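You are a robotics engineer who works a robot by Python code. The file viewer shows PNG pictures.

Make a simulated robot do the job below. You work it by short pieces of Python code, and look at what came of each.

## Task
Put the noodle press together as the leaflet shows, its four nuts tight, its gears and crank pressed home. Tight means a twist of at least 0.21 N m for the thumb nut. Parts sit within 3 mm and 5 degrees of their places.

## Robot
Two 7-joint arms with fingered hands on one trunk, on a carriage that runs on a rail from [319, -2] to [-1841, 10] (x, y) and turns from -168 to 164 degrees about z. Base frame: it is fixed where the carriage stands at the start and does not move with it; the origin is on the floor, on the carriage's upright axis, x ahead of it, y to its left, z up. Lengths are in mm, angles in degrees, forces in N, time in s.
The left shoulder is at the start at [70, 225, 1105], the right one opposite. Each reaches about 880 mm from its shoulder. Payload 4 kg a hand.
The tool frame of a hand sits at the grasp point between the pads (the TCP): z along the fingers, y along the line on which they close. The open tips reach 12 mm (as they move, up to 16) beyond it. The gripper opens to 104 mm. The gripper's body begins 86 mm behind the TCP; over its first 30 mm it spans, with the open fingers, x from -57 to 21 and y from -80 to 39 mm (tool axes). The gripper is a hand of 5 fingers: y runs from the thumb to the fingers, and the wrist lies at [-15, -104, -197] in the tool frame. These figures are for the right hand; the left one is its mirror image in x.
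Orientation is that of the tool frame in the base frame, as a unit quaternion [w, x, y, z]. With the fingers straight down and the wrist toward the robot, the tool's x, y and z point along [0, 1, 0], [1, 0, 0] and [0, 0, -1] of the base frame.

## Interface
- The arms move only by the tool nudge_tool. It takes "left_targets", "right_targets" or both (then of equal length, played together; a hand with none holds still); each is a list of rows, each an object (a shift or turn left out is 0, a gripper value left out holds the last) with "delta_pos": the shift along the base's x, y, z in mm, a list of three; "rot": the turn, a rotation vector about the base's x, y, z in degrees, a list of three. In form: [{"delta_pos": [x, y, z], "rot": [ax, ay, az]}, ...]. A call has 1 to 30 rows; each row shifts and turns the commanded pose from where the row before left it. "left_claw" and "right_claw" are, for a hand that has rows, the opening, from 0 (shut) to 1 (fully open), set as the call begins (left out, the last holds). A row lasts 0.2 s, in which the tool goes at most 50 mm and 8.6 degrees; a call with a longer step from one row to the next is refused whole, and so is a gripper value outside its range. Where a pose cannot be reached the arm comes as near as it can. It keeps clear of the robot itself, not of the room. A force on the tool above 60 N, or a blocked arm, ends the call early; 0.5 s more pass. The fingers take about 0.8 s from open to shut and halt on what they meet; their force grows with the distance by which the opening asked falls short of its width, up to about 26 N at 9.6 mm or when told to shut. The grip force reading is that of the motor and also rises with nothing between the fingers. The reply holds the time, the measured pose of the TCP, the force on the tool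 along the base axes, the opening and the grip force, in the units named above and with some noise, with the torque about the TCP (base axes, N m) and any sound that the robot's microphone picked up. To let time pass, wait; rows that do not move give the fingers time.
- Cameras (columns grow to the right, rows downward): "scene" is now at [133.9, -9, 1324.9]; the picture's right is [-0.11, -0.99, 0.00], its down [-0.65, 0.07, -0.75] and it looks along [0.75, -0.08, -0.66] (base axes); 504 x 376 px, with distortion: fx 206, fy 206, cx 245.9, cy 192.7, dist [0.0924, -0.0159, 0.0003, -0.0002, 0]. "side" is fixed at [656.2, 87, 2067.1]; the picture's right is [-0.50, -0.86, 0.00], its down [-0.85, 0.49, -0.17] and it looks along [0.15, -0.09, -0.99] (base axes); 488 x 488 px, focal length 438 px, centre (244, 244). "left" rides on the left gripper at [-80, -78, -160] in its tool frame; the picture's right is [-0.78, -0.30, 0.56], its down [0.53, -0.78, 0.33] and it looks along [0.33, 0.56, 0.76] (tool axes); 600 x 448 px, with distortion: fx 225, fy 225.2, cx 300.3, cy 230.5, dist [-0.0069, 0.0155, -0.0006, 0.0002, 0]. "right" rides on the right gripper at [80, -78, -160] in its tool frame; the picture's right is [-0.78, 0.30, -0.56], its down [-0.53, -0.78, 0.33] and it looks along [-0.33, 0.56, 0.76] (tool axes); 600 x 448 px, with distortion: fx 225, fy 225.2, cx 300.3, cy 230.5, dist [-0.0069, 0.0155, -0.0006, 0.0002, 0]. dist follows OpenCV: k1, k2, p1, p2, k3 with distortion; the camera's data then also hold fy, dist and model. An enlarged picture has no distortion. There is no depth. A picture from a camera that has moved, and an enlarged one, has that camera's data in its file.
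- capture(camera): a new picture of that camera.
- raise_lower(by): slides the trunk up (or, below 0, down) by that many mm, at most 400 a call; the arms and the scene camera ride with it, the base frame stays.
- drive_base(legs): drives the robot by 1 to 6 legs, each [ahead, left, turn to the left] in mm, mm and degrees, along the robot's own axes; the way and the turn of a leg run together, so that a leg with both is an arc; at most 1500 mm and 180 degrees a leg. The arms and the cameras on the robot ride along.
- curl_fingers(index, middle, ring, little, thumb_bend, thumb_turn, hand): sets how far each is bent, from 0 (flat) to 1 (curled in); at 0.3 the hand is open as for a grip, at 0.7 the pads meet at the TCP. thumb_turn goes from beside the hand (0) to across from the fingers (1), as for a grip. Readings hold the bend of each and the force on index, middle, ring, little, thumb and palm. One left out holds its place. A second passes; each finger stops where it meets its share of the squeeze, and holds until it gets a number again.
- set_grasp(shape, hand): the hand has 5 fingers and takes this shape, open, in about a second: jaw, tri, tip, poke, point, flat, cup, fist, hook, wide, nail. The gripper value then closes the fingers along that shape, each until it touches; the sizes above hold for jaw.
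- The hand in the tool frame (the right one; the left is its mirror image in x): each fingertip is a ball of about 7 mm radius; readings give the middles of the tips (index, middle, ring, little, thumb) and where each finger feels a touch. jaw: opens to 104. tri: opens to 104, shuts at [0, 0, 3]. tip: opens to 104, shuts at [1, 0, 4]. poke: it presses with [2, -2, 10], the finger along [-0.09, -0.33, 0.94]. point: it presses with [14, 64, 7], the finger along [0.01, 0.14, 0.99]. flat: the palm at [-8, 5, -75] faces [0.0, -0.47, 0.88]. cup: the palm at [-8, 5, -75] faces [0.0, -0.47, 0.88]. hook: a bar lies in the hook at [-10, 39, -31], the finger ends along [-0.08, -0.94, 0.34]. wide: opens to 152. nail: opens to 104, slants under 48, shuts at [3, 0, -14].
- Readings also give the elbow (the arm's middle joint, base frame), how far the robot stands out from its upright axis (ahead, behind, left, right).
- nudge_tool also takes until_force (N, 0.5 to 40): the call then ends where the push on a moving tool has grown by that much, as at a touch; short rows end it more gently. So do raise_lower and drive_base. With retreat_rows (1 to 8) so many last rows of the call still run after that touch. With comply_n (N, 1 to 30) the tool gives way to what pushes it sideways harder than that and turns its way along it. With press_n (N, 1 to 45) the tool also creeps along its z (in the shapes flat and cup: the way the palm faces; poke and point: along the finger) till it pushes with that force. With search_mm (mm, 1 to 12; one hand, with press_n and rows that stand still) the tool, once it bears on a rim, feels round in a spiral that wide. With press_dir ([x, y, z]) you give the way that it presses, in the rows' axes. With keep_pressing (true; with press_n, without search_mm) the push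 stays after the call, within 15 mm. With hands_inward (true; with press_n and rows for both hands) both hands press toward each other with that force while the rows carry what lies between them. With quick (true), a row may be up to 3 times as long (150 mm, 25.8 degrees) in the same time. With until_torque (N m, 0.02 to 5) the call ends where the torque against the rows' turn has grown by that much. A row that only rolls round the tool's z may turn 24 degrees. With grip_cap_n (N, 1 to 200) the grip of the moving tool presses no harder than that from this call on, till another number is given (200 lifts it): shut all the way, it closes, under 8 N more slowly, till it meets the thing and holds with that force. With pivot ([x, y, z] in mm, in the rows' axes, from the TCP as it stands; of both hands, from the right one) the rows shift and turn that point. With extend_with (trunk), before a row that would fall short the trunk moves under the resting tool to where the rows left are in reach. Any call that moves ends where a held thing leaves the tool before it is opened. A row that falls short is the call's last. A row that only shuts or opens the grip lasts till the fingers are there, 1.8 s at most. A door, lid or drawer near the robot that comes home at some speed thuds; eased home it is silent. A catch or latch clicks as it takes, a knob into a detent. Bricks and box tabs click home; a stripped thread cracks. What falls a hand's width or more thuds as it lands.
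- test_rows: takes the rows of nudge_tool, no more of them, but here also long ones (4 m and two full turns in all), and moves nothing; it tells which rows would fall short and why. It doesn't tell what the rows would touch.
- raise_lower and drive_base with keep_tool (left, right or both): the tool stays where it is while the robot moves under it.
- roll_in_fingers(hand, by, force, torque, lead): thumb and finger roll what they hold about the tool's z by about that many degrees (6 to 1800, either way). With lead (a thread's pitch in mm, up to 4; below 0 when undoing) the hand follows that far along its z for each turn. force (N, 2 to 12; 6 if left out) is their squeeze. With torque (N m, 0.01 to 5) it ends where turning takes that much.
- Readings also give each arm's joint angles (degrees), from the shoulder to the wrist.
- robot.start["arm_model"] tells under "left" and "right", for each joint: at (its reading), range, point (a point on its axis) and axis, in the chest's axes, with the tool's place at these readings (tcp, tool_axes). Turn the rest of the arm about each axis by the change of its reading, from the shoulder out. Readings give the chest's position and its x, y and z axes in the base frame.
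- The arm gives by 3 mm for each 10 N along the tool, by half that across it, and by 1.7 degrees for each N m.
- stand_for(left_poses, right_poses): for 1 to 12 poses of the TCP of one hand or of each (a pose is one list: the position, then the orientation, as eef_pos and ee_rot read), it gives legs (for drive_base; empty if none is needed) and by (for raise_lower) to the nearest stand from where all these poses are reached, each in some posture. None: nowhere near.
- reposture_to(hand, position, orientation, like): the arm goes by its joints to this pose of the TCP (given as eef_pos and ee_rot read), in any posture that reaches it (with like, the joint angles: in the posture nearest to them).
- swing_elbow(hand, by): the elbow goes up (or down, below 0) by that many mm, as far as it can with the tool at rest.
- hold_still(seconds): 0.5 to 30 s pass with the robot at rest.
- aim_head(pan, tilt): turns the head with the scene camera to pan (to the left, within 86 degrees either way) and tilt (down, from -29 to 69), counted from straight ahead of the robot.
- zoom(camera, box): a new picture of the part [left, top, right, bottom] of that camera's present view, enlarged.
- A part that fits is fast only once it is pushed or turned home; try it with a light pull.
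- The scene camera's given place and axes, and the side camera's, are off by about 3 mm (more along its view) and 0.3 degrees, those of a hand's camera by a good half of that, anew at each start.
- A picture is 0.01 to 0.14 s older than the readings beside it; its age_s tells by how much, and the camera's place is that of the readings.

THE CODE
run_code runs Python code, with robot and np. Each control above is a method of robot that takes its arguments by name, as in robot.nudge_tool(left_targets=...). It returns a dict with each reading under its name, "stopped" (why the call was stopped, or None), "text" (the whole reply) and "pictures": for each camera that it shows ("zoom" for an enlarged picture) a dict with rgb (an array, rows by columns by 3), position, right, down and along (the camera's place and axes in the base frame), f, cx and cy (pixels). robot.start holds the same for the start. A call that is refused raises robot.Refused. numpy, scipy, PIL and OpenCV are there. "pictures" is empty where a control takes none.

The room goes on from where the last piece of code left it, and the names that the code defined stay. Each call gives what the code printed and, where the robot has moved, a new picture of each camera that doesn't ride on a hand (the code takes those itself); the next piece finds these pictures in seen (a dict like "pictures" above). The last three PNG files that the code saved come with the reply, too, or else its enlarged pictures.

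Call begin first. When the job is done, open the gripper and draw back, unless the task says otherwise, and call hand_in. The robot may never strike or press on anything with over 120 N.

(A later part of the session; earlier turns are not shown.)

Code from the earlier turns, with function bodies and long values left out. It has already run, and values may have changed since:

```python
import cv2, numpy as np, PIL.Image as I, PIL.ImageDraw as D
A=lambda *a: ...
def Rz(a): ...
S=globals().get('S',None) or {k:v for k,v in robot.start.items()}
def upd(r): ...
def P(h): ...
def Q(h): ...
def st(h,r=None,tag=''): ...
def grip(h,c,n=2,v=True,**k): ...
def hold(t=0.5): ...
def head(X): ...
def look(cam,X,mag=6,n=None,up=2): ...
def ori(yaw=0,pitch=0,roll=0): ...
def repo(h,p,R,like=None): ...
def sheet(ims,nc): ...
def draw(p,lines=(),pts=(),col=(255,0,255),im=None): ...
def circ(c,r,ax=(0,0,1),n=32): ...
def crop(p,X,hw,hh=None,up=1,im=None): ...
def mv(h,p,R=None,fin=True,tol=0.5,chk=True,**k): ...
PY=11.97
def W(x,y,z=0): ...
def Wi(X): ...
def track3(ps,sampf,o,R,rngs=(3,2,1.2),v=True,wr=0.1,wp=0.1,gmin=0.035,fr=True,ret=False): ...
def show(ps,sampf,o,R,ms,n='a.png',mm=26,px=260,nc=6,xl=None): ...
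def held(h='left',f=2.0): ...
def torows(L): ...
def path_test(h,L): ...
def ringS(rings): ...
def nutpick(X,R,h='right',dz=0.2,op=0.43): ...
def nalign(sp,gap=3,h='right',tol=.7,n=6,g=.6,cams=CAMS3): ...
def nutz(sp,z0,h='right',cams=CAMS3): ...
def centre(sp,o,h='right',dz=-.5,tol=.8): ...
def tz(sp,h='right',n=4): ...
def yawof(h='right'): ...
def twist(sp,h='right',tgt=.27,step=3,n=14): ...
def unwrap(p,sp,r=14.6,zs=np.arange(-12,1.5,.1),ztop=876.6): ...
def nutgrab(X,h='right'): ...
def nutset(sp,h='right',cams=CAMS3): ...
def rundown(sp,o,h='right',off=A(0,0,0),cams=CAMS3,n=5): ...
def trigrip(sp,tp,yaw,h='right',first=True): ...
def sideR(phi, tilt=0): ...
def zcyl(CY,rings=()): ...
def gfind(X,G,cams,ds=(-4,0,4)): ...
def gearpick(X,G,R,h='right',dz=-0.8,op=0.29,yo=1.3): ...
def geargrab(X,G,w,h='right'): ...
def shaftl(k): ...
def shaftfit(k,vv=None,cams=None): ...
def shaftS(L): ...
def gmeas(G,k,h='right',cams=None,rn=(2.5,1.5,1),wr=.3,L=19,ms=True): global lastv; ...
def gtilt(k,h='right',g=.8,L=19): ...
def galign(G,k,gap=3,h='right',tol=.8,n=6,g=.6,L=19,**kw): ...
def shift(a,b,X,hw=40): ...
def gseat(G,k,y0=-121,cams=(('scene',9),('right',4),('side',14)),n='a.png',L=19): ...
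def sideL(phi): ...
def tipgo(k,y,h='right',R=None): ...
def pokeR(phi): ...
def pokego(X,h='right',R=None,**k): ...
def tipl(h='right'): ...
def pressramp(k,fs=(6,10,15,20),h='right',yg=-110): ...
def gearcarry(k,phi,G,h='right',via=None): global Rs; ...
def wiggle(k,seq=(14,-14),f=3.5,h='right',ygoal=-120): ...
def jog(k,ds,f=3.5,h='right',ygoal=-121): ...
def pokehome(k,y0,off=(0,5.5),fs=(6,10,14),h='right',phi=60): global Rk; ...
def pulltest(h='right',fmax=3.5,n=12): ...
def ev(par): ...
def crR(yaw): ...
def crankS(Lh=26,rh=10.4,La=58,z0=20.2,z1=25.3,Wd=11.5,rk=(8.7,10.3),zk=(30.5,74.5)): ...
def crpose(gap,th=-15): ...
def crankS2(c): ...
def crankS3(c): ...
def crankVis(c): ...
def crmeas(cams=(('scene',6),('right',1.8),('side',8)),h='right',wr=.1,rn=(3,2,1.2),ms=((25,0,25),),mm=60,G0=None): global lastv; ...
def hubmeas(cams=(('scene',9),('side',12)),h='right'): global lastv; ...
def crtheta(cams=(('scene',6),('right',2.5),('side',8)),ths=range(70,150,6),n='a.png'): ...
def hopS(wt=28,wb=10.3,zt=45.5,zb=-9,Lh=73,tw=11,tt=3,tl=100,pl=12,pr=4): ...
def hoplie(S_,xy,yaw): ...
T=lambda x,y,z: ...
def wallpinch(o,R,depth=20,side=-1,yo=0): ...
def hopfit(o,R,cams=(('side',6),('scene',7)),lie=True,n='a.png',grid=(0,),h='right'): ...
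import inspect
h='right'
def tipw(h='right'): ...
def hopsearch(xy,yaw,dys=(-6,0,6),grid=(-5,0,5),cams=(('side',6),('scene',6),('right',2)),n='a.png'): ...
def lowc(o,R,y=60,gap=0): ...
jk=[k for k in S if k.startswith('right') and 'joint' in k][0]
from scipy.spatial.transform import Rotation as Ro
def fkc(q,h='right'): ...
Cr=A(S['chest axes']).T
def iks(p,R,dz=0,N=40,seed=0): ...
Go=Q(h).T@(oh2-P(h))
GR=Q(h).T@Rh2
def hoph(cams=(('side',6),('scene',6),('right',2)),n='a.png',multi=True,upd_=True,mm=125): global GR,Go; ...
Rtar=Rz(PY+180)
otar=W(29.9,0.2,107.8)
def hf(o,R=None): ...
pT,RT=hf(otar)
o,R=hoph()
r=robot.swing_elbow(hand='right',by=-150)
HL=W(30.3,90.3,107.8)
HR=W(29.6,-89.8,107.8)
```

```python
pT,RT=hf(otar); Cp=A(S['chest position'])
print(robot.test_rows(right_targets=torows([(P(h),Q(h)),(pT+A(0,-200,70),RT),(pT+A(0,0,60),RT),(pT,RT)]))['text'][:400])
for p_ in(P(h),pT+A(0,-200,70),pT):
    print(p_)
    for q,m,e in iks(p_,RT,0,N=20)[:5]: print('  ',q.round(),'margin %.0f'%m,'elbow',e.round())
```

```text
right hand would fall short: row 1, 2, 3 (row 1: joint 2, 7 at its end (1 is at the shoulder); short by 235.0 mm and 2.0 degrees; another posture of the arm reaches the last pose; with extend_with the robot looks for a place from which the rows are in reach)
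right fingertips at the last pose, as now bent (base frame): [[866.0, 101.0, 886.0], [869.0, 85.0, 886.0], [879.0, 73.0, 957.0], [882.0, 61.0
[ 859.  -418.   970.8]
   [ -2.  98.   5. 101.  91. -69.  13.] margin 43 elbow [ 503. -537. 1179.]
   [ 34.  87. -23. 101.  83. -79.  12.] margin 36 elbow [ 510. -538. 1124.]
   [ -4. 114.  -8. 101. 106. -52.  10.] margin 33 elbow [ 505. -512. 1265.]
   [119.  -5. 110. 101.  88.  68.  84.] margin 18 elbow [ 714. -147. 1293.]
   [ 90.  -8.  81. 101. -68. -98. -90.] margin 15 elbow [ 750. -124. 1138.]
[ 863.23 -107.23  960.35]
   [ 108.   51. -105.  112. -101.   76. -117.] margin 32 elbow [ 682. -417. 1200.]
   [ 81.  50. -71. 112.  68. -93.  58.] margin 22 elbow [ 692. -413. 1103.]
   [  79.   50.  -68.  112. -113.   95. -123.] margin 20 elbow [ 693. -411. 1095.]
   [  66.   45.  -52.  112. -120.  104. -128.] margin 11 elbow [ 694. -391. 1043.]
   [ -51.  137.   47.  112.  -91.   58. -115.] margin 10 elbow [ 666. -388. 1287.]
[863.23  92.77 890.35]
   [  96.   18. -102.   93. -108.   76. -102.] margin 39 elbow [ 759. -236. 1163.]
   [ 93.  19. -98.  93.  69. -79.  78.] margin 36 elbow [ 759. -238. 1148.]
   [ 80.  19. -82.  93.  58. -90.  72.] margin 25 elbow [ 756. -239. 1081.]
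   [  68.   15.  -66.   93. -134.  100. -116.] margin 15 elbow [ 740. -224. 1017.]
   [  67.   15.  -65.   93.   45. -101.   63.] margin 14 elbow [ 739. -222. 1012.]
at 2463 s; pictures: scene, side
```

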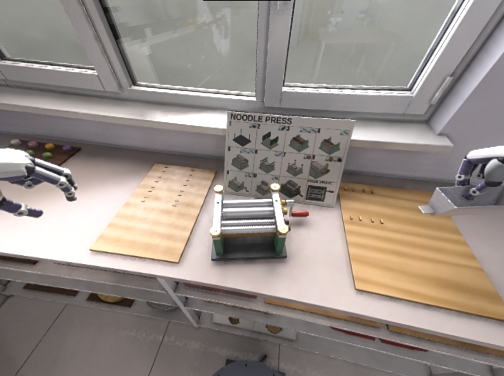

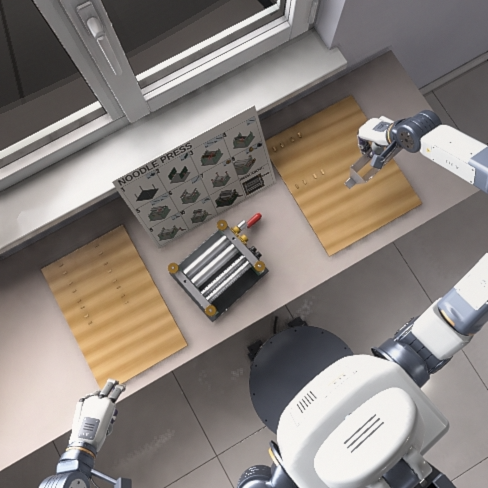

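```python
def fkw(q):
    p,R,pts=fkc(q); C=A(S['chest position']); return C+Cr@p,Cr@R
def simq(q0,q1):
    p0,R0=fkw(q0)
    for t in np.linspace(0,1,7):
        p,R=fkw(q0+(q1-q0)*t); o=p+R@Go
        print('  ',p.round(),'rot %.0f'%np.degrees(Ro.from_matrix(R@R0.T).magnitude()),'hopper up',(R@GR)[:,2].round(2))
q0=A(S[jk]); print(q0)
q1=q0.copy(); q1[4]+=180; q1[5]*=-1; q1[6]-=180
simq(q0,q1)
print('to -4,114'); simq(q0,A(-4,114,-8,101,106,-52,10))
```

```text
[-12.1 132.8 -18.7 100.6 -45.2  33.4 172.5]
   [ 861. -418.  971.] rot 0 hopper up [-0.01 -0.01  1.  ]
   [ 904. -375.  996.] rot 18 hopper up [-0.23 -0.18  0.96]
   [ 949. -376. 1025.] rot 29 hopper up [-0.45 -0.19  0.87]
   [ 971. -412. 1037.] rot 33 hopper up [-0.55 -0.04  0.83]
   [ 957. -449. 1022.] rot 29 hopper up [-0.47  0.11  0.88]
   [ 913. -456.  991.] rot 18 hopper up [-0.25  0.14  0.96]
   [ 861. -418.  971.] rot 0 hopper up [-0.01 -0.01  1.  ]
to -4,114
   [ 861. -418.  971.] rot 0 hopper up [-0.01 -0.01  1.  ]
   [ 919. -372. 1004.] rot 22 hopper up [-0.3  -0.2   0.93]
   [ 970. -376. 1044.] rot 36 hopper up [-0.56 -0.19  0.8 ]
   [ 992. -417. 1061.] rot 42 hopper up [-0.67 -0.03  0.74]
   [ 976. -456. 1040.] rot 38 hopper up [-0.57  0.13  0.81]
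   [ 926. -460.  999.] rot 23 hopper up [-0.31  0.15  0.94]
   [ 858. -418.  971.] rot 1 hopper up [0.01 0.   1.  ]
at 2463 s; pictures: none, as the robot has not moved
```

```python
grip(h,0,n=2,grip_cap_n=18)
repo(h,P(h),Q(h),like=[float(x) for x in q1]); held(h)
print(S[jk],S[h+'_elbow'])
head(P(h)+A(0,60,-30))
o,R=hoph()
pT,RT=hf(otar)
print(robot.test_rows(right_targets=torows([(P(h),Q(h)),(pT+A(0,-200,70),RT),(pT+A(0,0,60),RT),(pT,RT)]))['text'][:400])
```

```text
grip r p [ 860.5 -418.8  971.4] rot [-2.77 13.18 10.74] F ('mean', [-0.22, -0.28, -1.0]) T [0.03, -0.04, 0.01] gap 0.0 ff [7.8, 7.7, 0.0, 0.0, 15.1, 0.0]  
Traceback (most recent call last):
  File "code251", line 3, in <module>
    repo(h,P(h),Q(h),like=[float(x) for x in q1]); held(h)
    ~~~~^^^^^^^^^^^^^^^^^^^^^^^^^^^^^^^^^^^^^^^^^
Refused: it found no way there; nothing moved
at 2464 s; pictures: scene, side
```

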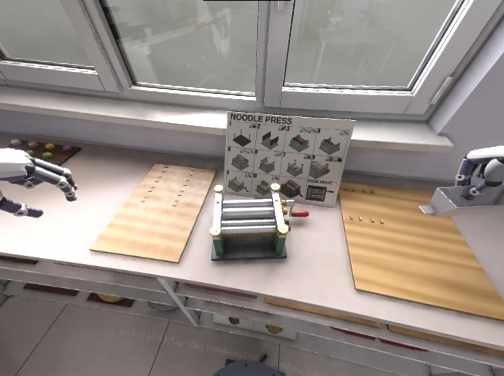

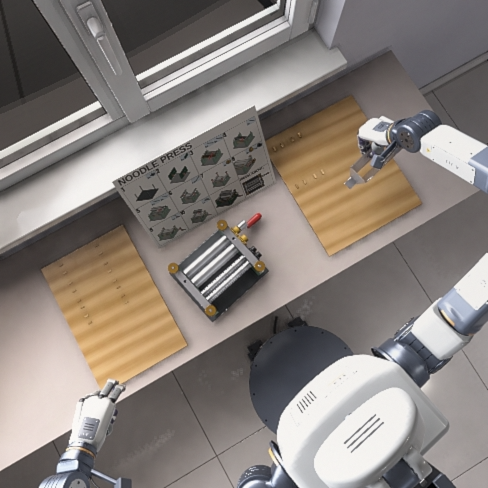

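```python
print(robot.start['arm_model']['right']['range'][6],S[jk])
qa=A(S[jk]); qa[5]=10; qa[6]=150; qa[4]=-30
pa,Ra=fkw(qa); print(pa,(Ra@GR)[:,2],np.degrees(Ro.from_matrix(Ra@Q(h).T).as_rotvec()))
path_test(h,[(pa,Ra)])
```

```text
[-172.0, 172.0] [-12.1, 132.8, -18.7, 100.6, -45.2, 33.4, 172.5]
[ 941.85 -407.83 1011.25] [-0.41 -0.03  0.91] [ -0.64 -24.2    7.18]
every row is in reach
at 2464 s; pictures: scene, side
```

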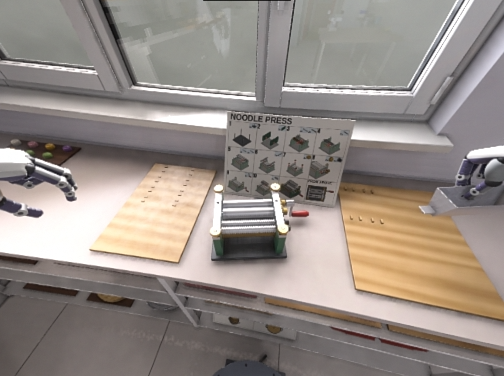

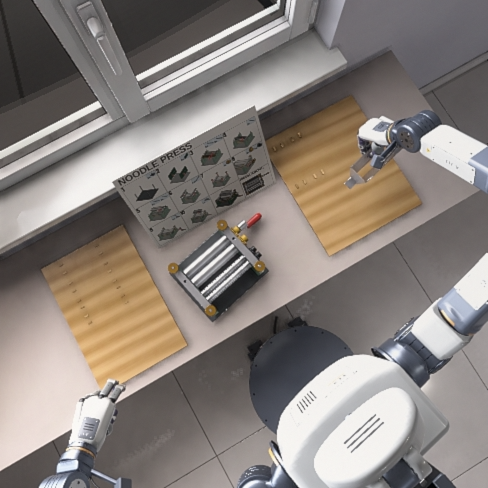

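```python
q0=A(S[jk]); qb=q0.copy(); qb[4:]=(60,22,65)
simq(q0,qb)
def runq(q0,q1,n=6):
    off=P(h)-fkw(q0)[0]
    for t in np.linspace(0,1,n+1)[1:]:
        p,R=fkw(q0+(q1-q0)*t); mv(h,p+off,R,fin=False,step=15,astep=4); held(h); print('    ',S[jk])
runq(q0,qb,4)
```

```text
[ 861. -418.  971.] rot 0 hopper up [-0.01 -0.01  1.  ]
   [ 868. -385.  979.] rot 10 hopper up [-0.05 -0.14  0.99]
   [ 881. -357.  992.] rot 19 hopper up [-0.12 -0.25  0.96]
   [ 900. -338. 1010.] rot 28 hopper up [-0.22 -0.33  0.92]
   [ 921. -327. 1029.] rot 35 hopper up [-0.34 -0.38  0.86]
   [ 943. -326. 1049.] rot 40 hopper up [-0.46 -0.4   0.8 ]
   [ 964. -334. 1065.] rot 45 hopper up [-0.57 -0.37  0.74]
go err 2.5/0.3 r p [ 873.3 -369.5  983. ] rot [ 5.79  6.45 21.05] F [ 0.1  0.7 -1.4] T [0.03, 0.0, 0.01] gap 0.0 ff [7.0, 9.2, 0.1, 0.0, 16.1, 0.1]  
     [-9.7, 127.7, -15.9, 100.8, -31.7, 32.7, 155.3]
go err 2.7/0.3 r p [ 897.5 -338.5 1012.3] rot [11.14 -4.75 26.71] F [ 0.1  0.3 -0.5] T [0.02, -0.05, -0.03] gap 0.0 ff [9.7, 7.9, 0.0, 0.1, 17.7, 0.0]  
     [-5.2, 119.2, -11.5, 100.7, -30.7, 30.9, 148.9]
go err 2.8/0.1 r p [ 933.5 -328.7 1040.9] rot [ 12.27 -16.71  28.32] F [ 0.9  0.2 -0.4] T [0.0, -0.01, -0.03] gap 0.0 ff [8.3, 8.3, 0.0, 0.0, 16.8, 0.0]  
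     [-4.5, 113.2, -7.0, 99.9, -31.1, 24.7, 144.2]
go err 0.6/0.1 r p [ 963.6 -335.5 1065.4] rot [  9.41 -27.25  25.68] F [ 0.4 -0.8 -1.6] T [-0.01, -0.03, 0.04] gap 0.0 ff [7.9, 7.7, 0.1, 0.0, 15.9, 0.1]  
     [-3.1, 111.1, -6.5, 100.4, -32.7, 15.2, 142.0]
at 2469 s; pictures: scene, side
```

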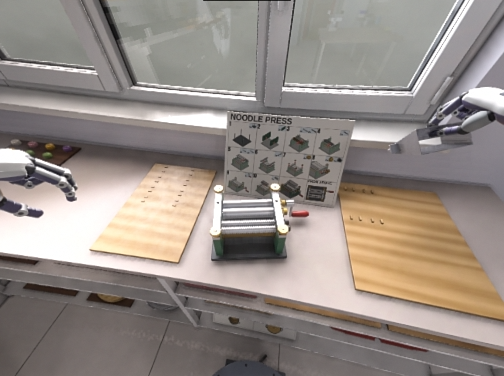

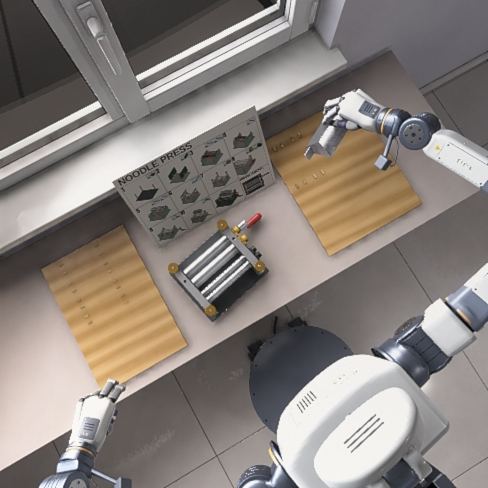

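```python
q0=A(S[jk]); q1=q0.copy(); q1[4:]=(100,-15,10)
simq(q0,q1)
p1,R1=fkw(q1)
try:
    repo(h,p1,R1,like=[float(x) for x in q1]); held(h)
except robot.Refused as e: print('refused',e)
print(S[jk],S[h+'_elbow'])
```

```text
[ 964. -335. 1065.] rot 0 hopper up [-0.57 -0.37  0.74]
   [ 978. -332. 1088.] rot 7 hopper up [-0.65 -0.39  0.65]
   [ 991. -342. 1103.] rot 12 hopper up [-0.72 -0.36  0.6 ]
   [1000. -359. 1105.] rot 15 hopper up [-0.76 -0.29  0.59]
   [1001. -375. 1094.] rot 16 hopper up [-0.75 -0.22  0.63]
   [ 993. -383. 1075.] rot 15 hopper up [-0.69 -0.18  0.7 ]
   [ 977. -377. 1055.] rot 12 hopper up [-0.6  -0.2   0.78]
refused it found no way there; nothing moved
[-3.1, 111.1, -6.5, 100.4, -32.7, 15.2, 142.0] [502.1, -516.6, 1252.3]
at 2469 s; pictures: scene, side
```

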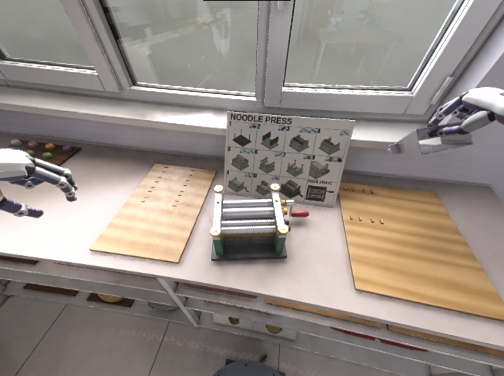

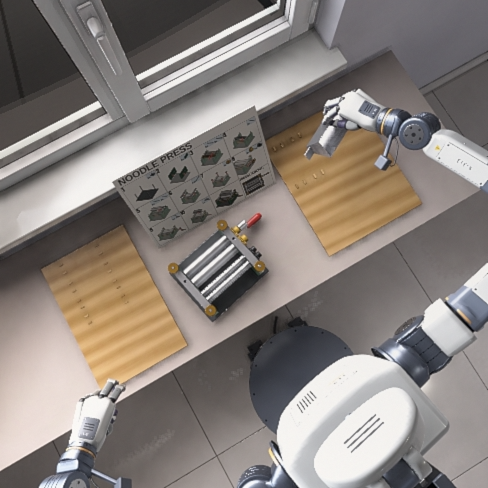

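```python
q0=A(S[jk]); off=P(h)-fkw(q0)[0]
def qpath(keys,n=3):
    L=[]; qp=q0
    for k in keys:
        k=A(k)
        for t in np.linspace(0,1,n+1)[1:]:
            p,R=fkw(qp+(k-qp)*t); L.append((p+off,R))
        qp=k
    return L
b=list(q0[:4])
cands={'A':[b+[-33,-30,142],b+[30,-35,80],b+[90,-50,20]],
       'A2':[b+[-20,-20,130],b+[40,-30,70],b+[90,-50,20]],
       'B':[b+[10,35,100],b+[60,35,50],b+[70,-40,40]],
       'C':[b+[0,15,110],b+[10,-25,100],b+[80,-50,30]]}
tail=[(A(860,-418,971),RT),(pT+A(0,-200,70),RT),(pT+A(0,0,60),RT),(pT,RT)]
for k,v in cands.items():
    L=qpath(v); print(k,'xmax',max(p[0] for p,R in L).round(),'ymax',max(p[1] for p,R in L).round(),'zmax',max(p[2] for p,R in L).round(),end=' '); path_test(h,L+tail)
```

```text
A xmax 1031.0 ymax -360.0 zmax 1196.0 right hand would fall short: row 12, 13 (row 12: joint 1, 2 at its end (1 is at the shoulder); short by 106.0 mm and 0.0 degrees; another posture of the arm reaches the last pose; with extend_with the robot looks for a place from which the rows are i
A2 xmax 1027.0 ymax -353.0 zmax 1154.0 right hand would fall short: row 12, 13 (row 12: joint 1, 2 at its end (1 is at the shoulder); short by 104.0 mm and 0.0 degrees; another posture of the arm reaches the last pose; with extend_with the robot looks for a place from which the rows are i
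B xmax 996.0 ymax -255.0 zmax 1194.0 right hand would fall short: row 12, 13 (row 12: joint 1, 2 at its end (1 is at the shoulder); short by 104.0 mm and 0.0 degrees; another posture of the arm reaches the last pose; with extend_with the robot looks for a place from which the rows are i
C xmax 1021.0 ymax -315.0 zmax 1123.0 right hand would fall short: row 12, 13 (row 12: joint 1, 2 at its end (1 is at the shoulder); short by 104.0 mm and 0.0 degrees; another posture of the arm reaches the last pose; with extend_with the robot looks for a place from which the rows are i
at 2469 s; pictures: scene, side
```

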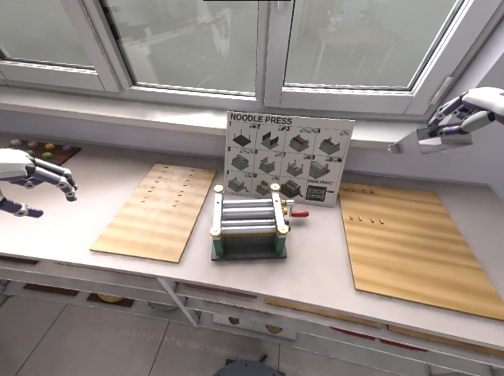

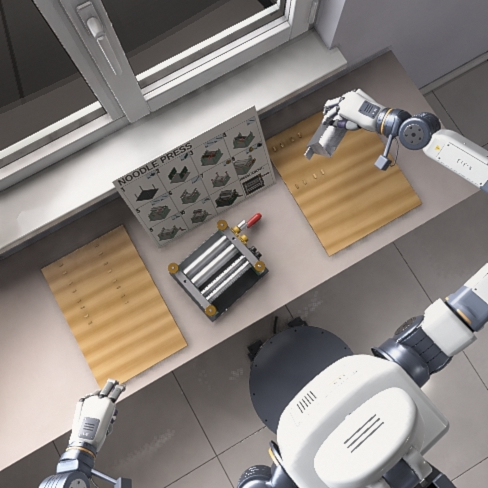

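```python
for p,R in qpath(cands['C']):
    mv(h,p,R,fin=False,step=15,astep=4); held(h); print('    ',S[jk])
```

```text
go err 1.8/0.2 r p [ 962.4 -326.4 1071.4] rot [ 10.85 -29.07  27.25] F [-0.5 -0.2 -1.5] T [0.0, -0.03, 0.01] gap 0.0 ff [8.8, 7.3, 0.0, 0.0, 16.7, 0.0]  
     [-2.7, 108.6, -4.7, 100.6, -32.7, 16.0, 140.4]
go err 0.7/0.1 r p [ 964.2 -319.8 1081.2] rot [ 12.63 -31.07  28.49] F [ 0.7  0.3 -1. ] T [0.01, -0.03, 0.01] gap 0.0 ff [7.9, 8.0, 0.0, 0.0, 16.5, 0.0]  
     [-2.9, 105.9, -1.9, 99.9, -32.4, 17.5, 138.6]
go err 2.5/0.3 r p [ 968.3 -314.7 1091.6] rot [ 14.   -33.33  29.25] F [ 0.1  0.3 -1.3] T [0.03, 0.02, 0.03] gap 0.0 ff [7.8, 8.3, 0.0, 0.1, 16.5, 0.0]  
     [-2.6, 104.0, -0.3, 100.0, -32.0, 17.6, 137.4]
go err 1.1/0.3 r p [ 995.7 -354.  1103.9] rot [  7.48 -39.37  18.19] F [ 0.1 -0.5 -1.2] T [-0.02, -0.02, -0.01] gap 0.0 ff [7.6, 8.0, 0.1, 0.0, 16.6, 0.0]  
     [-2.0, 110.4, -6.9, 101.0, -31.2, 1.1, 140.7]
go err 1.7/0.3 r p [1016.  -399.8 1113.6] rot [  0.91 -43.08   7.39] F [ 0.  -0.2 -1.2] T [-0.07, 0.03, 0.01] gap 0.0 ff [7.9, 8.2, 0.1, 0.0, 16.6, 0.0]  
     [-6.3, 118.7, -10.8, 100.2, -26.5, -12.9, 143.6]
go err 1.3/0.1 r p [1021.9 -452.5 1123.4] rot [ -6.24 -45.03  -4.41] F [0.1 0.  0. ] T [0.01, 0.03, -0.03] gap 0.0 ff [7.9, 8.2, 0.1, 0.1, 16.6, 0.0]  
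     [-9.8, 127.5, -15.5, 100.1, -14.1, -25.4, 141.6]
go err 4.2/0.3 r p [ 997.7 -487.7 1083.2] rot [-11.79 -33.38 -10.38] F [ 0.2  0.1 -0.8] T [-0.02, 0.0, 0.0] gap 0.0 ff [7.2, 7.7, 0.0, 0.0, 15.7, 0.0]  
     [-13.2, 135.3, -20.6, 100.4, 5.5, -23.1, 131.1]
go err 2.9/0.6 r p [ 961.1 -491.2 1034.9] rot [-15.53 -16.51 -10.62] F [-0.1  1.  -1.5] T [0.02, -0.02, 0.0] gap 0.0 ff [7.6, 7.9, 0.1, 0.1, 15.7, 0.0]  
     [-19.4, 145.5, -25.6, 100.3, 31.3, -13.0, 113.6]
go err 1.0/0.5 r p [ 905.9 -474.5  990.4] rot [-12.76   2.19  -2.6 ] F [-0.4  0.3 -1.3] T [0.01, -0.01, 0.02] gap 0.0 ff [7.7, 8.0, 0.0, 0.0, 15.5, 0.0]  
     [-14.6, 137.1, -21.3, 99.9, 106.2, -21.8, 26.3]
at 2479 s; pictures: scene, side
```

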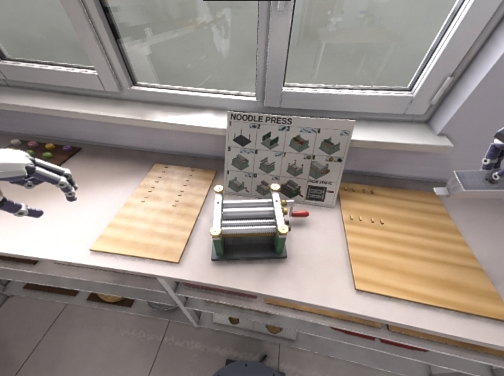

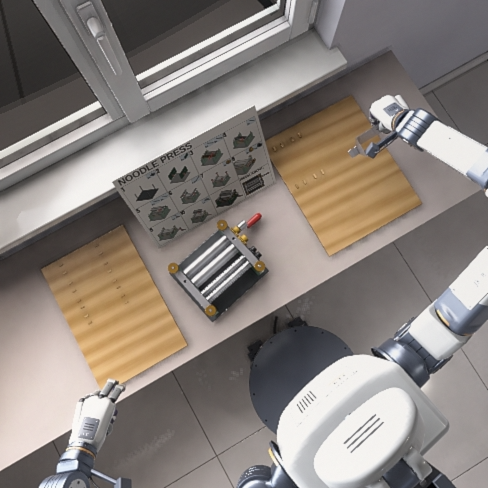

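```python
mv(h,A(880,-420,960),RT,fin=False,step=15,astep=4); held(h); print(S[jk],S[h+'_elbow'])
r=robot.swing_elbow(hand='right',by=float(1060-S[h+'_elbow'][2])); upd(r); st(h,r); held(h); print(S[jk],S[h+'_elbow'])
path_test(h,[(pT+A(0,-200,70),RT),(pT+A(0,0,60),RT),(pT,RT)])
```

```text
go err 1.4/0.5 r p [ 880.1 -418.9  959.1] rot [-3.01 13.1  10.25] F [ 1.  -0.4 -0.9] T [-0.03, 0.0, -0.04] gap 0.0 ff [8.0, 8.1, 0.0, 0.0, 15.5, 0.0]  
[-14.6, 122.7, -8.6, 96.9, 118.4, -40.8, 2.9] [534.8, -482.6, 1305.3]
 r p [ 878.7 -419.4  960.4] rot [-2.93 13.33 10.33] F [-0.6 -0.4 -0.4] T [-0.01, -0.02, 0.01] gap 0.0 ff [7.2, 7.6, 0.0, 0.1, 14.5, 0.0]  right hand out of reach, approached as far as the arm can: row 1
[-54.3, 94.7, 59.5, 96.6, 87.2, -72.1, 10.9] [522.5, -534.9, 1149.9]
right hand would fall short: row 2, 3 (row 2: joint 1, 2 at its end (1 is at the shoulder); short by 105.0 mm and 0.0 degrees; another posture of the arm reaches the last pose; with extend_with the robot looks for a place from which the rows are in r
at 2484 s; pictures: scene, side
```

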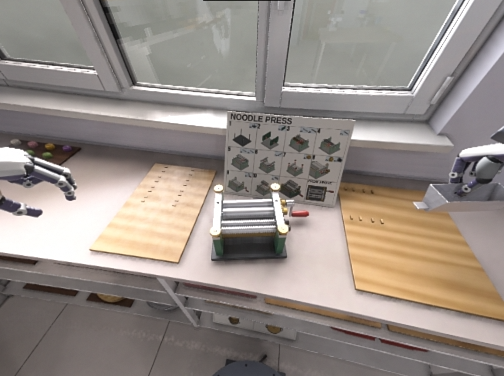

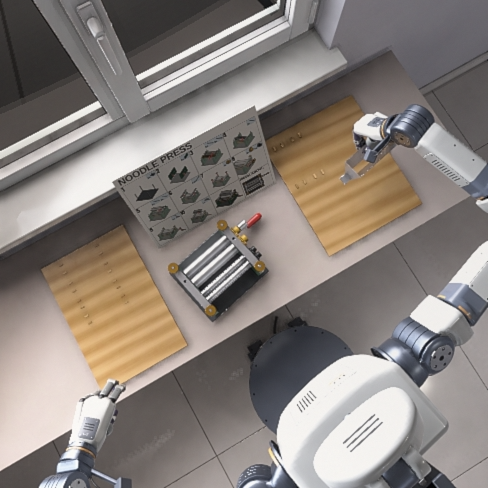

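```python
for via in [A(820,-440,930),A(800,-450,900),A(780,-480,900),A(830,-430,880),A(760,-500,880)]:
    print(via,end=' '); path_test(h,[(via,RT),(via+A(20,80,-10),RT),(A(860,-250,940),RT),(pT+A(0,-200,70),RT),(pT+A(0,0,60),RT),(pT,RT)])
```

```text
[ 820. -440.  930.] every row is in reach
[ 800. -450.  900.] every row is in reach
[ 780. -480.  900.] every row is in reach
[ 830. -430.  880.] every row is in reach
[ 760. -500.  880.] every row is in reach
at 2484 s; pictures: scene, side
```

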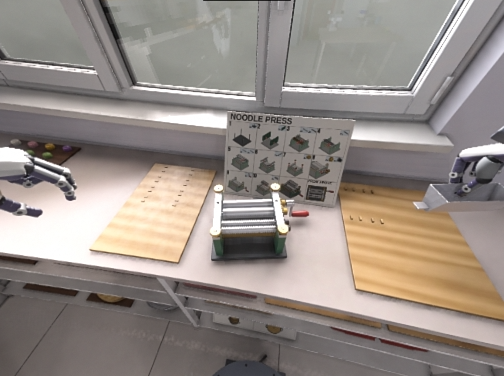

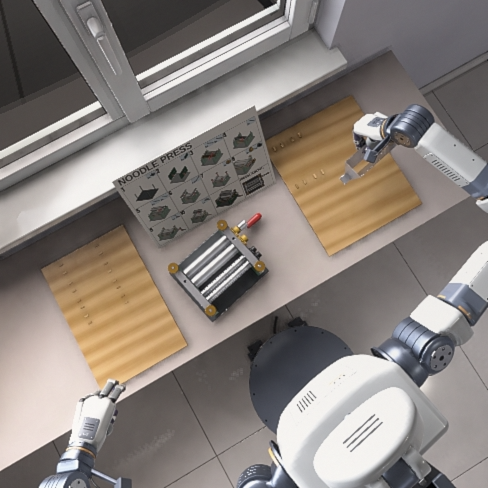

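```python
via=A(810,-445,915)
for p in [via,via+A(20,80,-10),A(860,-250,950)]:
    mv(h,p,RT,fin=False,step=20,astep=4); held(h); print('    ',S[jk],S[h+'_elbow'])
path_test(h,[(pT+A(0,-200,70),RT),(pT+A(0,0,60),RT),(pT,RT)])
head(W(30,0,108))
HOL=ringS([(4.5,0)])
res={}
for nm,X in(('L',HL),('R',HR)):
    vv=[look(c,X,8,None,1.5) for c in('side','scene')]
    o_,R_,s=track3(vv,HOL,X,Rz(PY),rngs=(2,1.3,1),fr=True,v=False,ret=True)
    print(nm,Wi(o_),s); res[nm]=o_
    show(vv,HOL,o_,Rz(PY),((0,0,0),),nm+'.png',px=400,nc=2,mm=22)
```

```text
go err 1.6/0.4 r p [ 810.1 -444.3  913.6] rot [-3.58 13.51  9.76] F [ 0.2 -0.6 -1.7] T [0.02, -0.04, 0.0] gap 0.0 ff [7.4, 7.5, 0.1, 0.1, 14.6, 0.0]  
     [-47.2, 78.8, 53.6, 107.8, 78.5, -75.3, 9.1] [453.2, -547.6, 1089.1]
go err 1.1/0.4 r p [ 829.4 -364.2  904.6] rot [-3.25 13.83  9.76] F [-1.1  0.1 -1.2] T [0.0, -0.03, 0.01] gap 0.0 ff [7.4, 7.6, 0.0, 0.0, 14.6, 0.1]  
     [-48.2, 89.6, 46.5, 113.0, 77.7, -68.3, 25.0] [499.6, -543.5, 1126.6]
go err 2.9/0.6 r p [ 861.5 -252.4  950.8] rot [-2.85 13.25 10.33] F [ 0.1  0.  -0.3] T [0.06, 0.01, 0.01] gap 0.0 ff [7.4, 7.6, 0.0, 0.1, 14.6, 0.0]  
     [-45.8, 112.1, 43.5, 113.5, 85.0, -63.1, 43.2] [585.7, -493.2, 1220.7]
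right hand would fall short: row 2, 3 (row 2: joint 1, 2 at its end (1 is at the shoulder); short by 106.0 mm and 0.0 degrees; another posture of the arm reaches the last pose; with extend_with the robot looks for a place from which the rows are in r
L [ 30.14  90.17 107.55] 0.8125
R [ 29.37 -89.04 107.57] 0.84375
at 2489 s; pictures: scene, side, L.png, R.png
```

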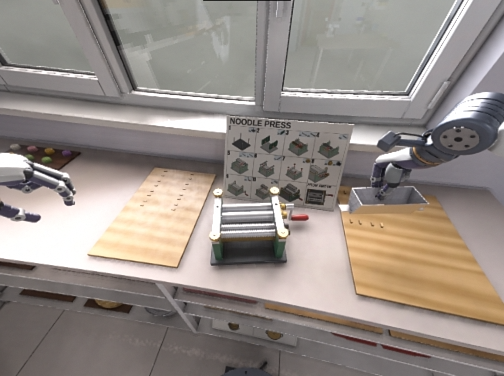

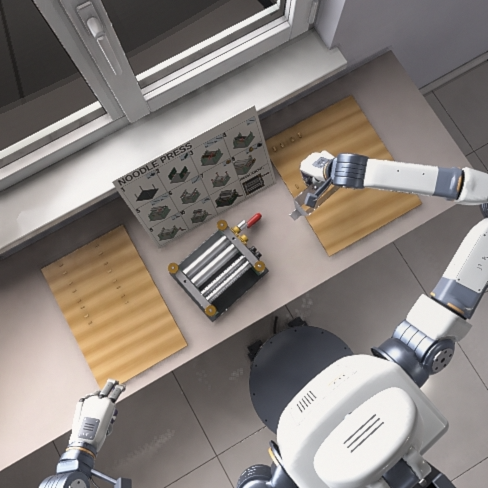

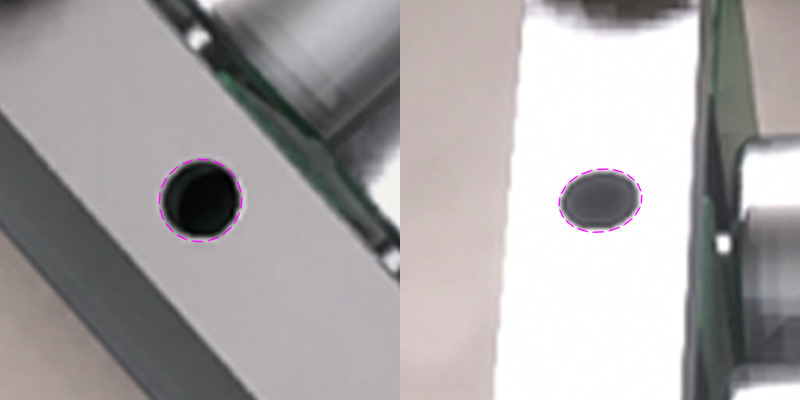

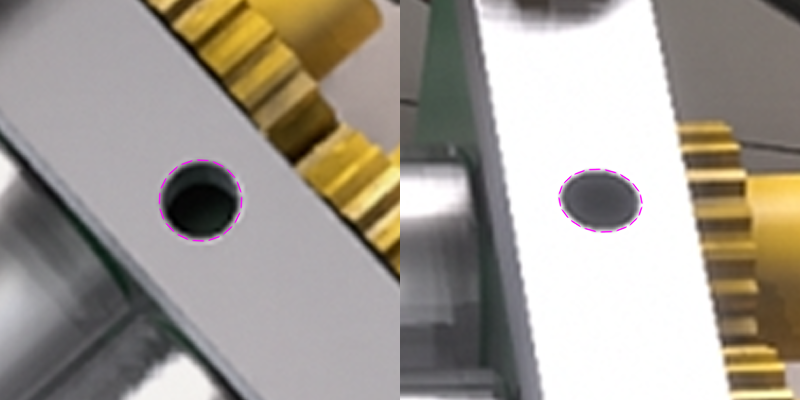

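```python
HLw,HRw=res['L'],res['R']
for p in [A(830,-365,905),A(810,-445,900)]:
    mv(h,p,RT,fin=False,step=20,astep=4); held(h); print('    ',S[jk],S[h+'_elbow'])
r=robot.swing_elbow(hand='right',by=-70); upd(r); st(h,r); held(h); print(S[jk],S[h+'_elbow'])
for p in [A(840,-400,890),A(860,-330,900)]:
    mv(h,p,RT,fin=False,step=20,astep=4); held(h); print('    ',S[jk],S[h+'_elbow'])
path_test(h,[(A(860,-250,950),RT),(pT+A(0,-200,70),RT),(pT+A(0,0,60),RT),(pT,RT)])
```

```text
go err 1.7/0.4 r p [ 828.9 -364.1  904. ] rot [-3.5  13.59  9.76] F [ 0.3  0.  -1.8] T [0.03, -0.01, -0.03] gap 0.0 ff [7.4, 7.6, 0.0, 0.1, 14.6, 0.0]  
     [-39.7, 89.5, 38.1, 113.6, 77.0, -68.6, 25.6] [501.2, -541.5, 1129.5]
go err 1.4/0.4 r p [ 811.3 -445.1  899.6] rot [-2.85 13.42  9.84] F [ 0.5 -0.4 -1.1] T [0.02, -0.03, 0.0] gap 0.0 ff [7.5, 7.4, 0.0, 0.1, 14.6, 0.0]  
     [-40.5, 76.7, 46.3, 107.4, 76.9, -74.9, 8.1] [450.8, -542.8, 1074.4]
 r p [ 809.9 -445.2  901.7] rot [-2.93 13.5   9.84] F [-0.3 -0.2 -1.5] T [0.01, -0.02, -0.01] gap 0.0 ff [7.5, 7.5, 0.1, 0.0, 14.6, 0.0]  
[-16.3, 67.7, 32.3, 107.4, 69.1, -86.5, 4.6] [460.7, -528.4, 1014.3]
go err 2.1/0.3 r p [ 841.8 -401.   890.2] rot [-3.25 13.66 10.25] F [-0.1  0.  -1.3] T [0.04, -0.03, -0.02] gap 0.0 ff [7.5, 7.5, 0.0, 0.0, 14.6, 0.0]  
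     [-3.6, 76.8, 9.6, 106.9, 71.4, -77.4, 14.2] [494.9, -533.8, 1060.0]
go err 1.1/0.3 r p [ 859.  -329.8  900.5] rot [-3.5  13.58  9.84] F [ 0.3  0.  -1.8] T [0.01, -0.05, 0.0] gap 0.0 ff [7.4, 7.4, 0.1, 0.0, 14.6, 0.1]  
     [24.5, 68.4, -13.7, 110.1, 63.4, -87.5, 23.3] [546.0, -506.2, 1023.3]
every row is in reach
at 2496 s; pictures: scene, side
```

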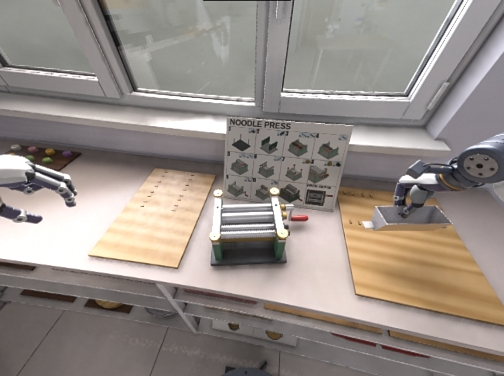

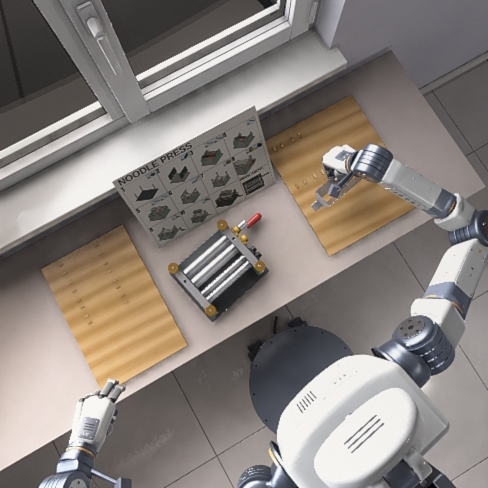

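```python
otar=(HLw+HRw)/2; otar[2]=W(0,0,107.6)[2]
dv=HLw-HRw; yawT=np.degrees(np.arctan2(-dv[0],dv[1])); print(yawT)
Rtar=Rz(yawT+180)
pT,RT=hf(otar)
for p in [A(860,-280,960),pT+A(0,-200,70),pT+A(0,-100,70),pT+A(0,0,65)]:
    mv(h,p,RT,fin=False,step=20,astep=4); held(h)
print('    ',S[jk],S[h+'_elbow'])
o,R=hoph()
print(Wi(o),np.degrees(Ro.from_matrix(Rtar.T@R).as_rotvec()))
```

```text
11.723499855660666
go err 2.8/0.2 r p [ 861.1 -278.1  958.2] rot [-3.09 13.5   9.84] F [-0.1 -0.1 -1.1] T [0.01, 0.0, 0.0] gap 0.0 ff [7.5, 7.5, 0.0, 0.0, 14.6, 0.1]  
go err 1.7/0.2 r p [ 861.5 -107.7  960.5] rot [-3.01 13.42  9.68] F [ 1.  -0.3  0. ] T [0.0, -0.01, 0.0] gap 0.0 ff [7.4, 7.4, 0.1, 0.1, 14.6, 0.0]  
go err 1.6/0.1 r p [864.3  -6.6 959.2] rot [-3.25 13.5   9.68] F [-0.1  0.4 -0.7] T [0.02, -0.04, 0.03] gap 0.0 ff [7.5, 7.4, 0.0, 0.1, 14.5, 0.1]  
go err 0.7/0.1 r p [862.8  93.2 954.5] rot [-3.25 13.5   9.68] F [-0.5  0.2 -0.3] T [0.03, -0.01, 0.0] gap 0.0 ff [7.4, 7.4, 0.1, 0.0, 14.5, 0.0]  
     [77.7, 15.4, -67.3, 92.5, 54.7, -103.1, 66.1] [753.5, -218.9, 1068.8]
score 0.58 moved in hand [ 0.9 -2.1  1.4] [ 0.4 -0.5 -1.4]
[ 28.71   2.92 173.37] [ 0.45 -0.49 -1.45]
at 2503 s; pictures: scene, side, a.png
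```

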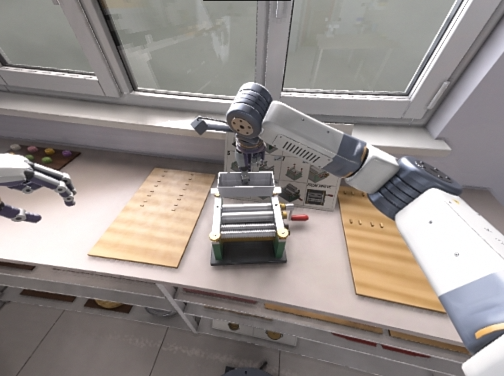

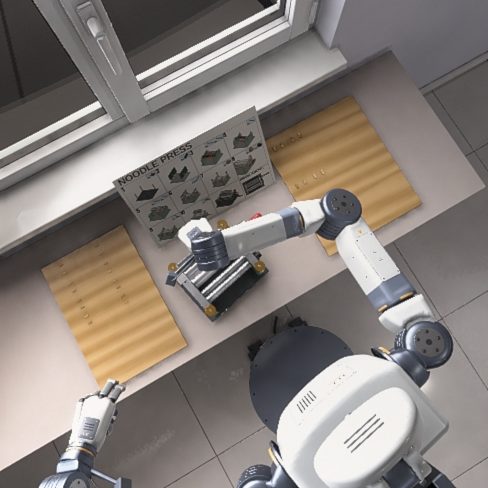

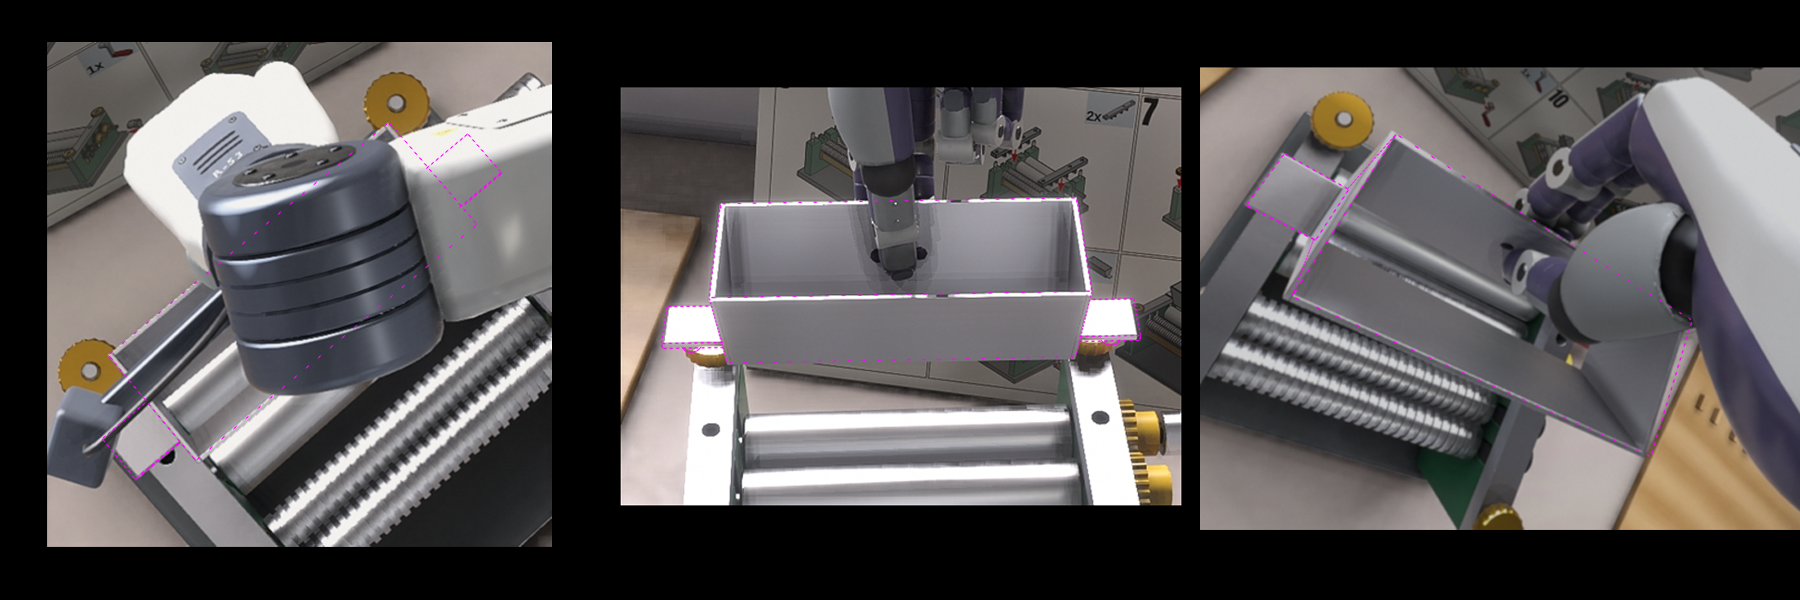

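```python
RL=ori(-70,40); pL=W(50,235,75)
print(pL,'cam',Wi(pL+RL@A(-80,-78,-160)),'wrist',pL+RL@A(15,-104,-197))
print(S['left_joint angles'],P('left'))
path_test('left',[(A(760,400,940),ori(-55,25)),(pL+A(0,40,50),RL),(pL,RL)])
```

```text
[813.2  320.28 830.4 ] cam [-51.93 384.83 147.43] wrist [756.74 519.27 914.46]
[85.3, 100.7, -72.5, 118.9, 123.2, -61.2, -36.0] [ 641.1  428.3 1027.6]
every row is in reach
at 2503 s; pictures: scene, side
```

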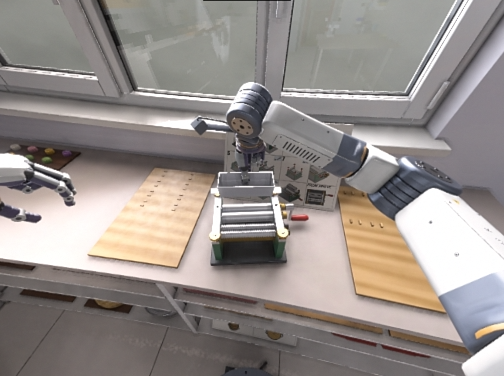

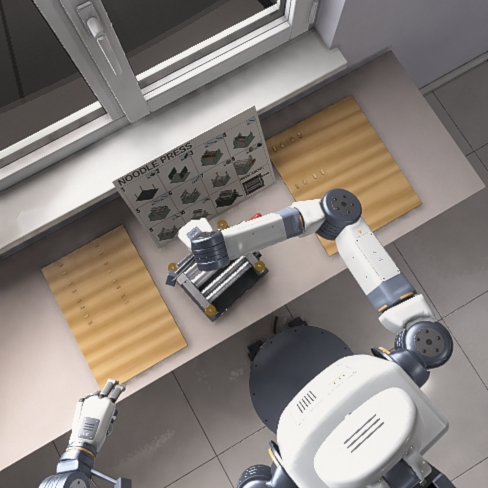

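```python
pL=W(65,235,85)
mv('left',A(760,400,940),ori(-55,25),fin=False)
mv('left',pL+A(0,40,50),RL,fin=False)
mv('left',pL,RL,fin=False)
pT,RT=hf(otar)
mv(h,pT+A(0,0,26),RT,tol=.7); held(h); hold(1)
o,R=hoph(cams=(('side',7),('scene',5),('right',2),('left',3)),n='a.png')
print(Wi(o),np.degrees(Ro.from_matrix(Rtar.T@R).as_rotvec()))
for s,H_ in((-1,HLw),(1,HRw)): print('pin-hole',Wi(o+R@A(0,s*89.85,-10.8))-Wi(H_))
```

```text
go err 5.8/0.3 l p [755.4 396.7 941.2] rot [-11.96 -22.99 -53.8 ] F [ 0.  -0.6 -0.2] T [-0.01, -0.01, -0.01] gap 39.2 ff [0.1, 0.0, 0.0, 0.0, 0.0, 0.0]  
go err 4.4/0.2 l p [830.6 366.8 890.8] rot [-24.36 -34.92 -67.11] F [-0.1 -0.3  1.1] T [0.01, 0.01, 0.0] gap 39.2 ff [0.0, 0.0, 0.0, 0.1, 0.0, 0.0]  
go err 2.3/0.2 l p [829.4 325.1 840.1] rot [-24.26 -34.99 -66.99] F [-0.5  0.6 -0.5] T [-0.03, 0.0, 0.01] gap 39.2 ff [0.0, 0.0, 0.1, 0.0, 0.1, 0.0]  
fine 3 err [ 0.28 -0.13 -0.02]/0.25 r p [864.3  91.3 914.9] rot [-3.09 12.85 11.23] F [ 0.3  0.4 -1.1] T [-0.03, 0.0, -0.01] gap 0.0 ff [7.4, 7.4, 0.0, 0.0, 14.6, 0.1]  
score 0.46 moved in hand [0.8 0.2 0.6] [ 0.5 -0.4 -0.6]
[ 29.25  -0.08 133.78] [ 0.66 -0.21 -0.56]
pin-hole [ 0.33 -0.54 14.4 ]
pin-hole [-1.42 -0.99 16.45]
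at 2510 s; pictures: scene, side, a.png
```

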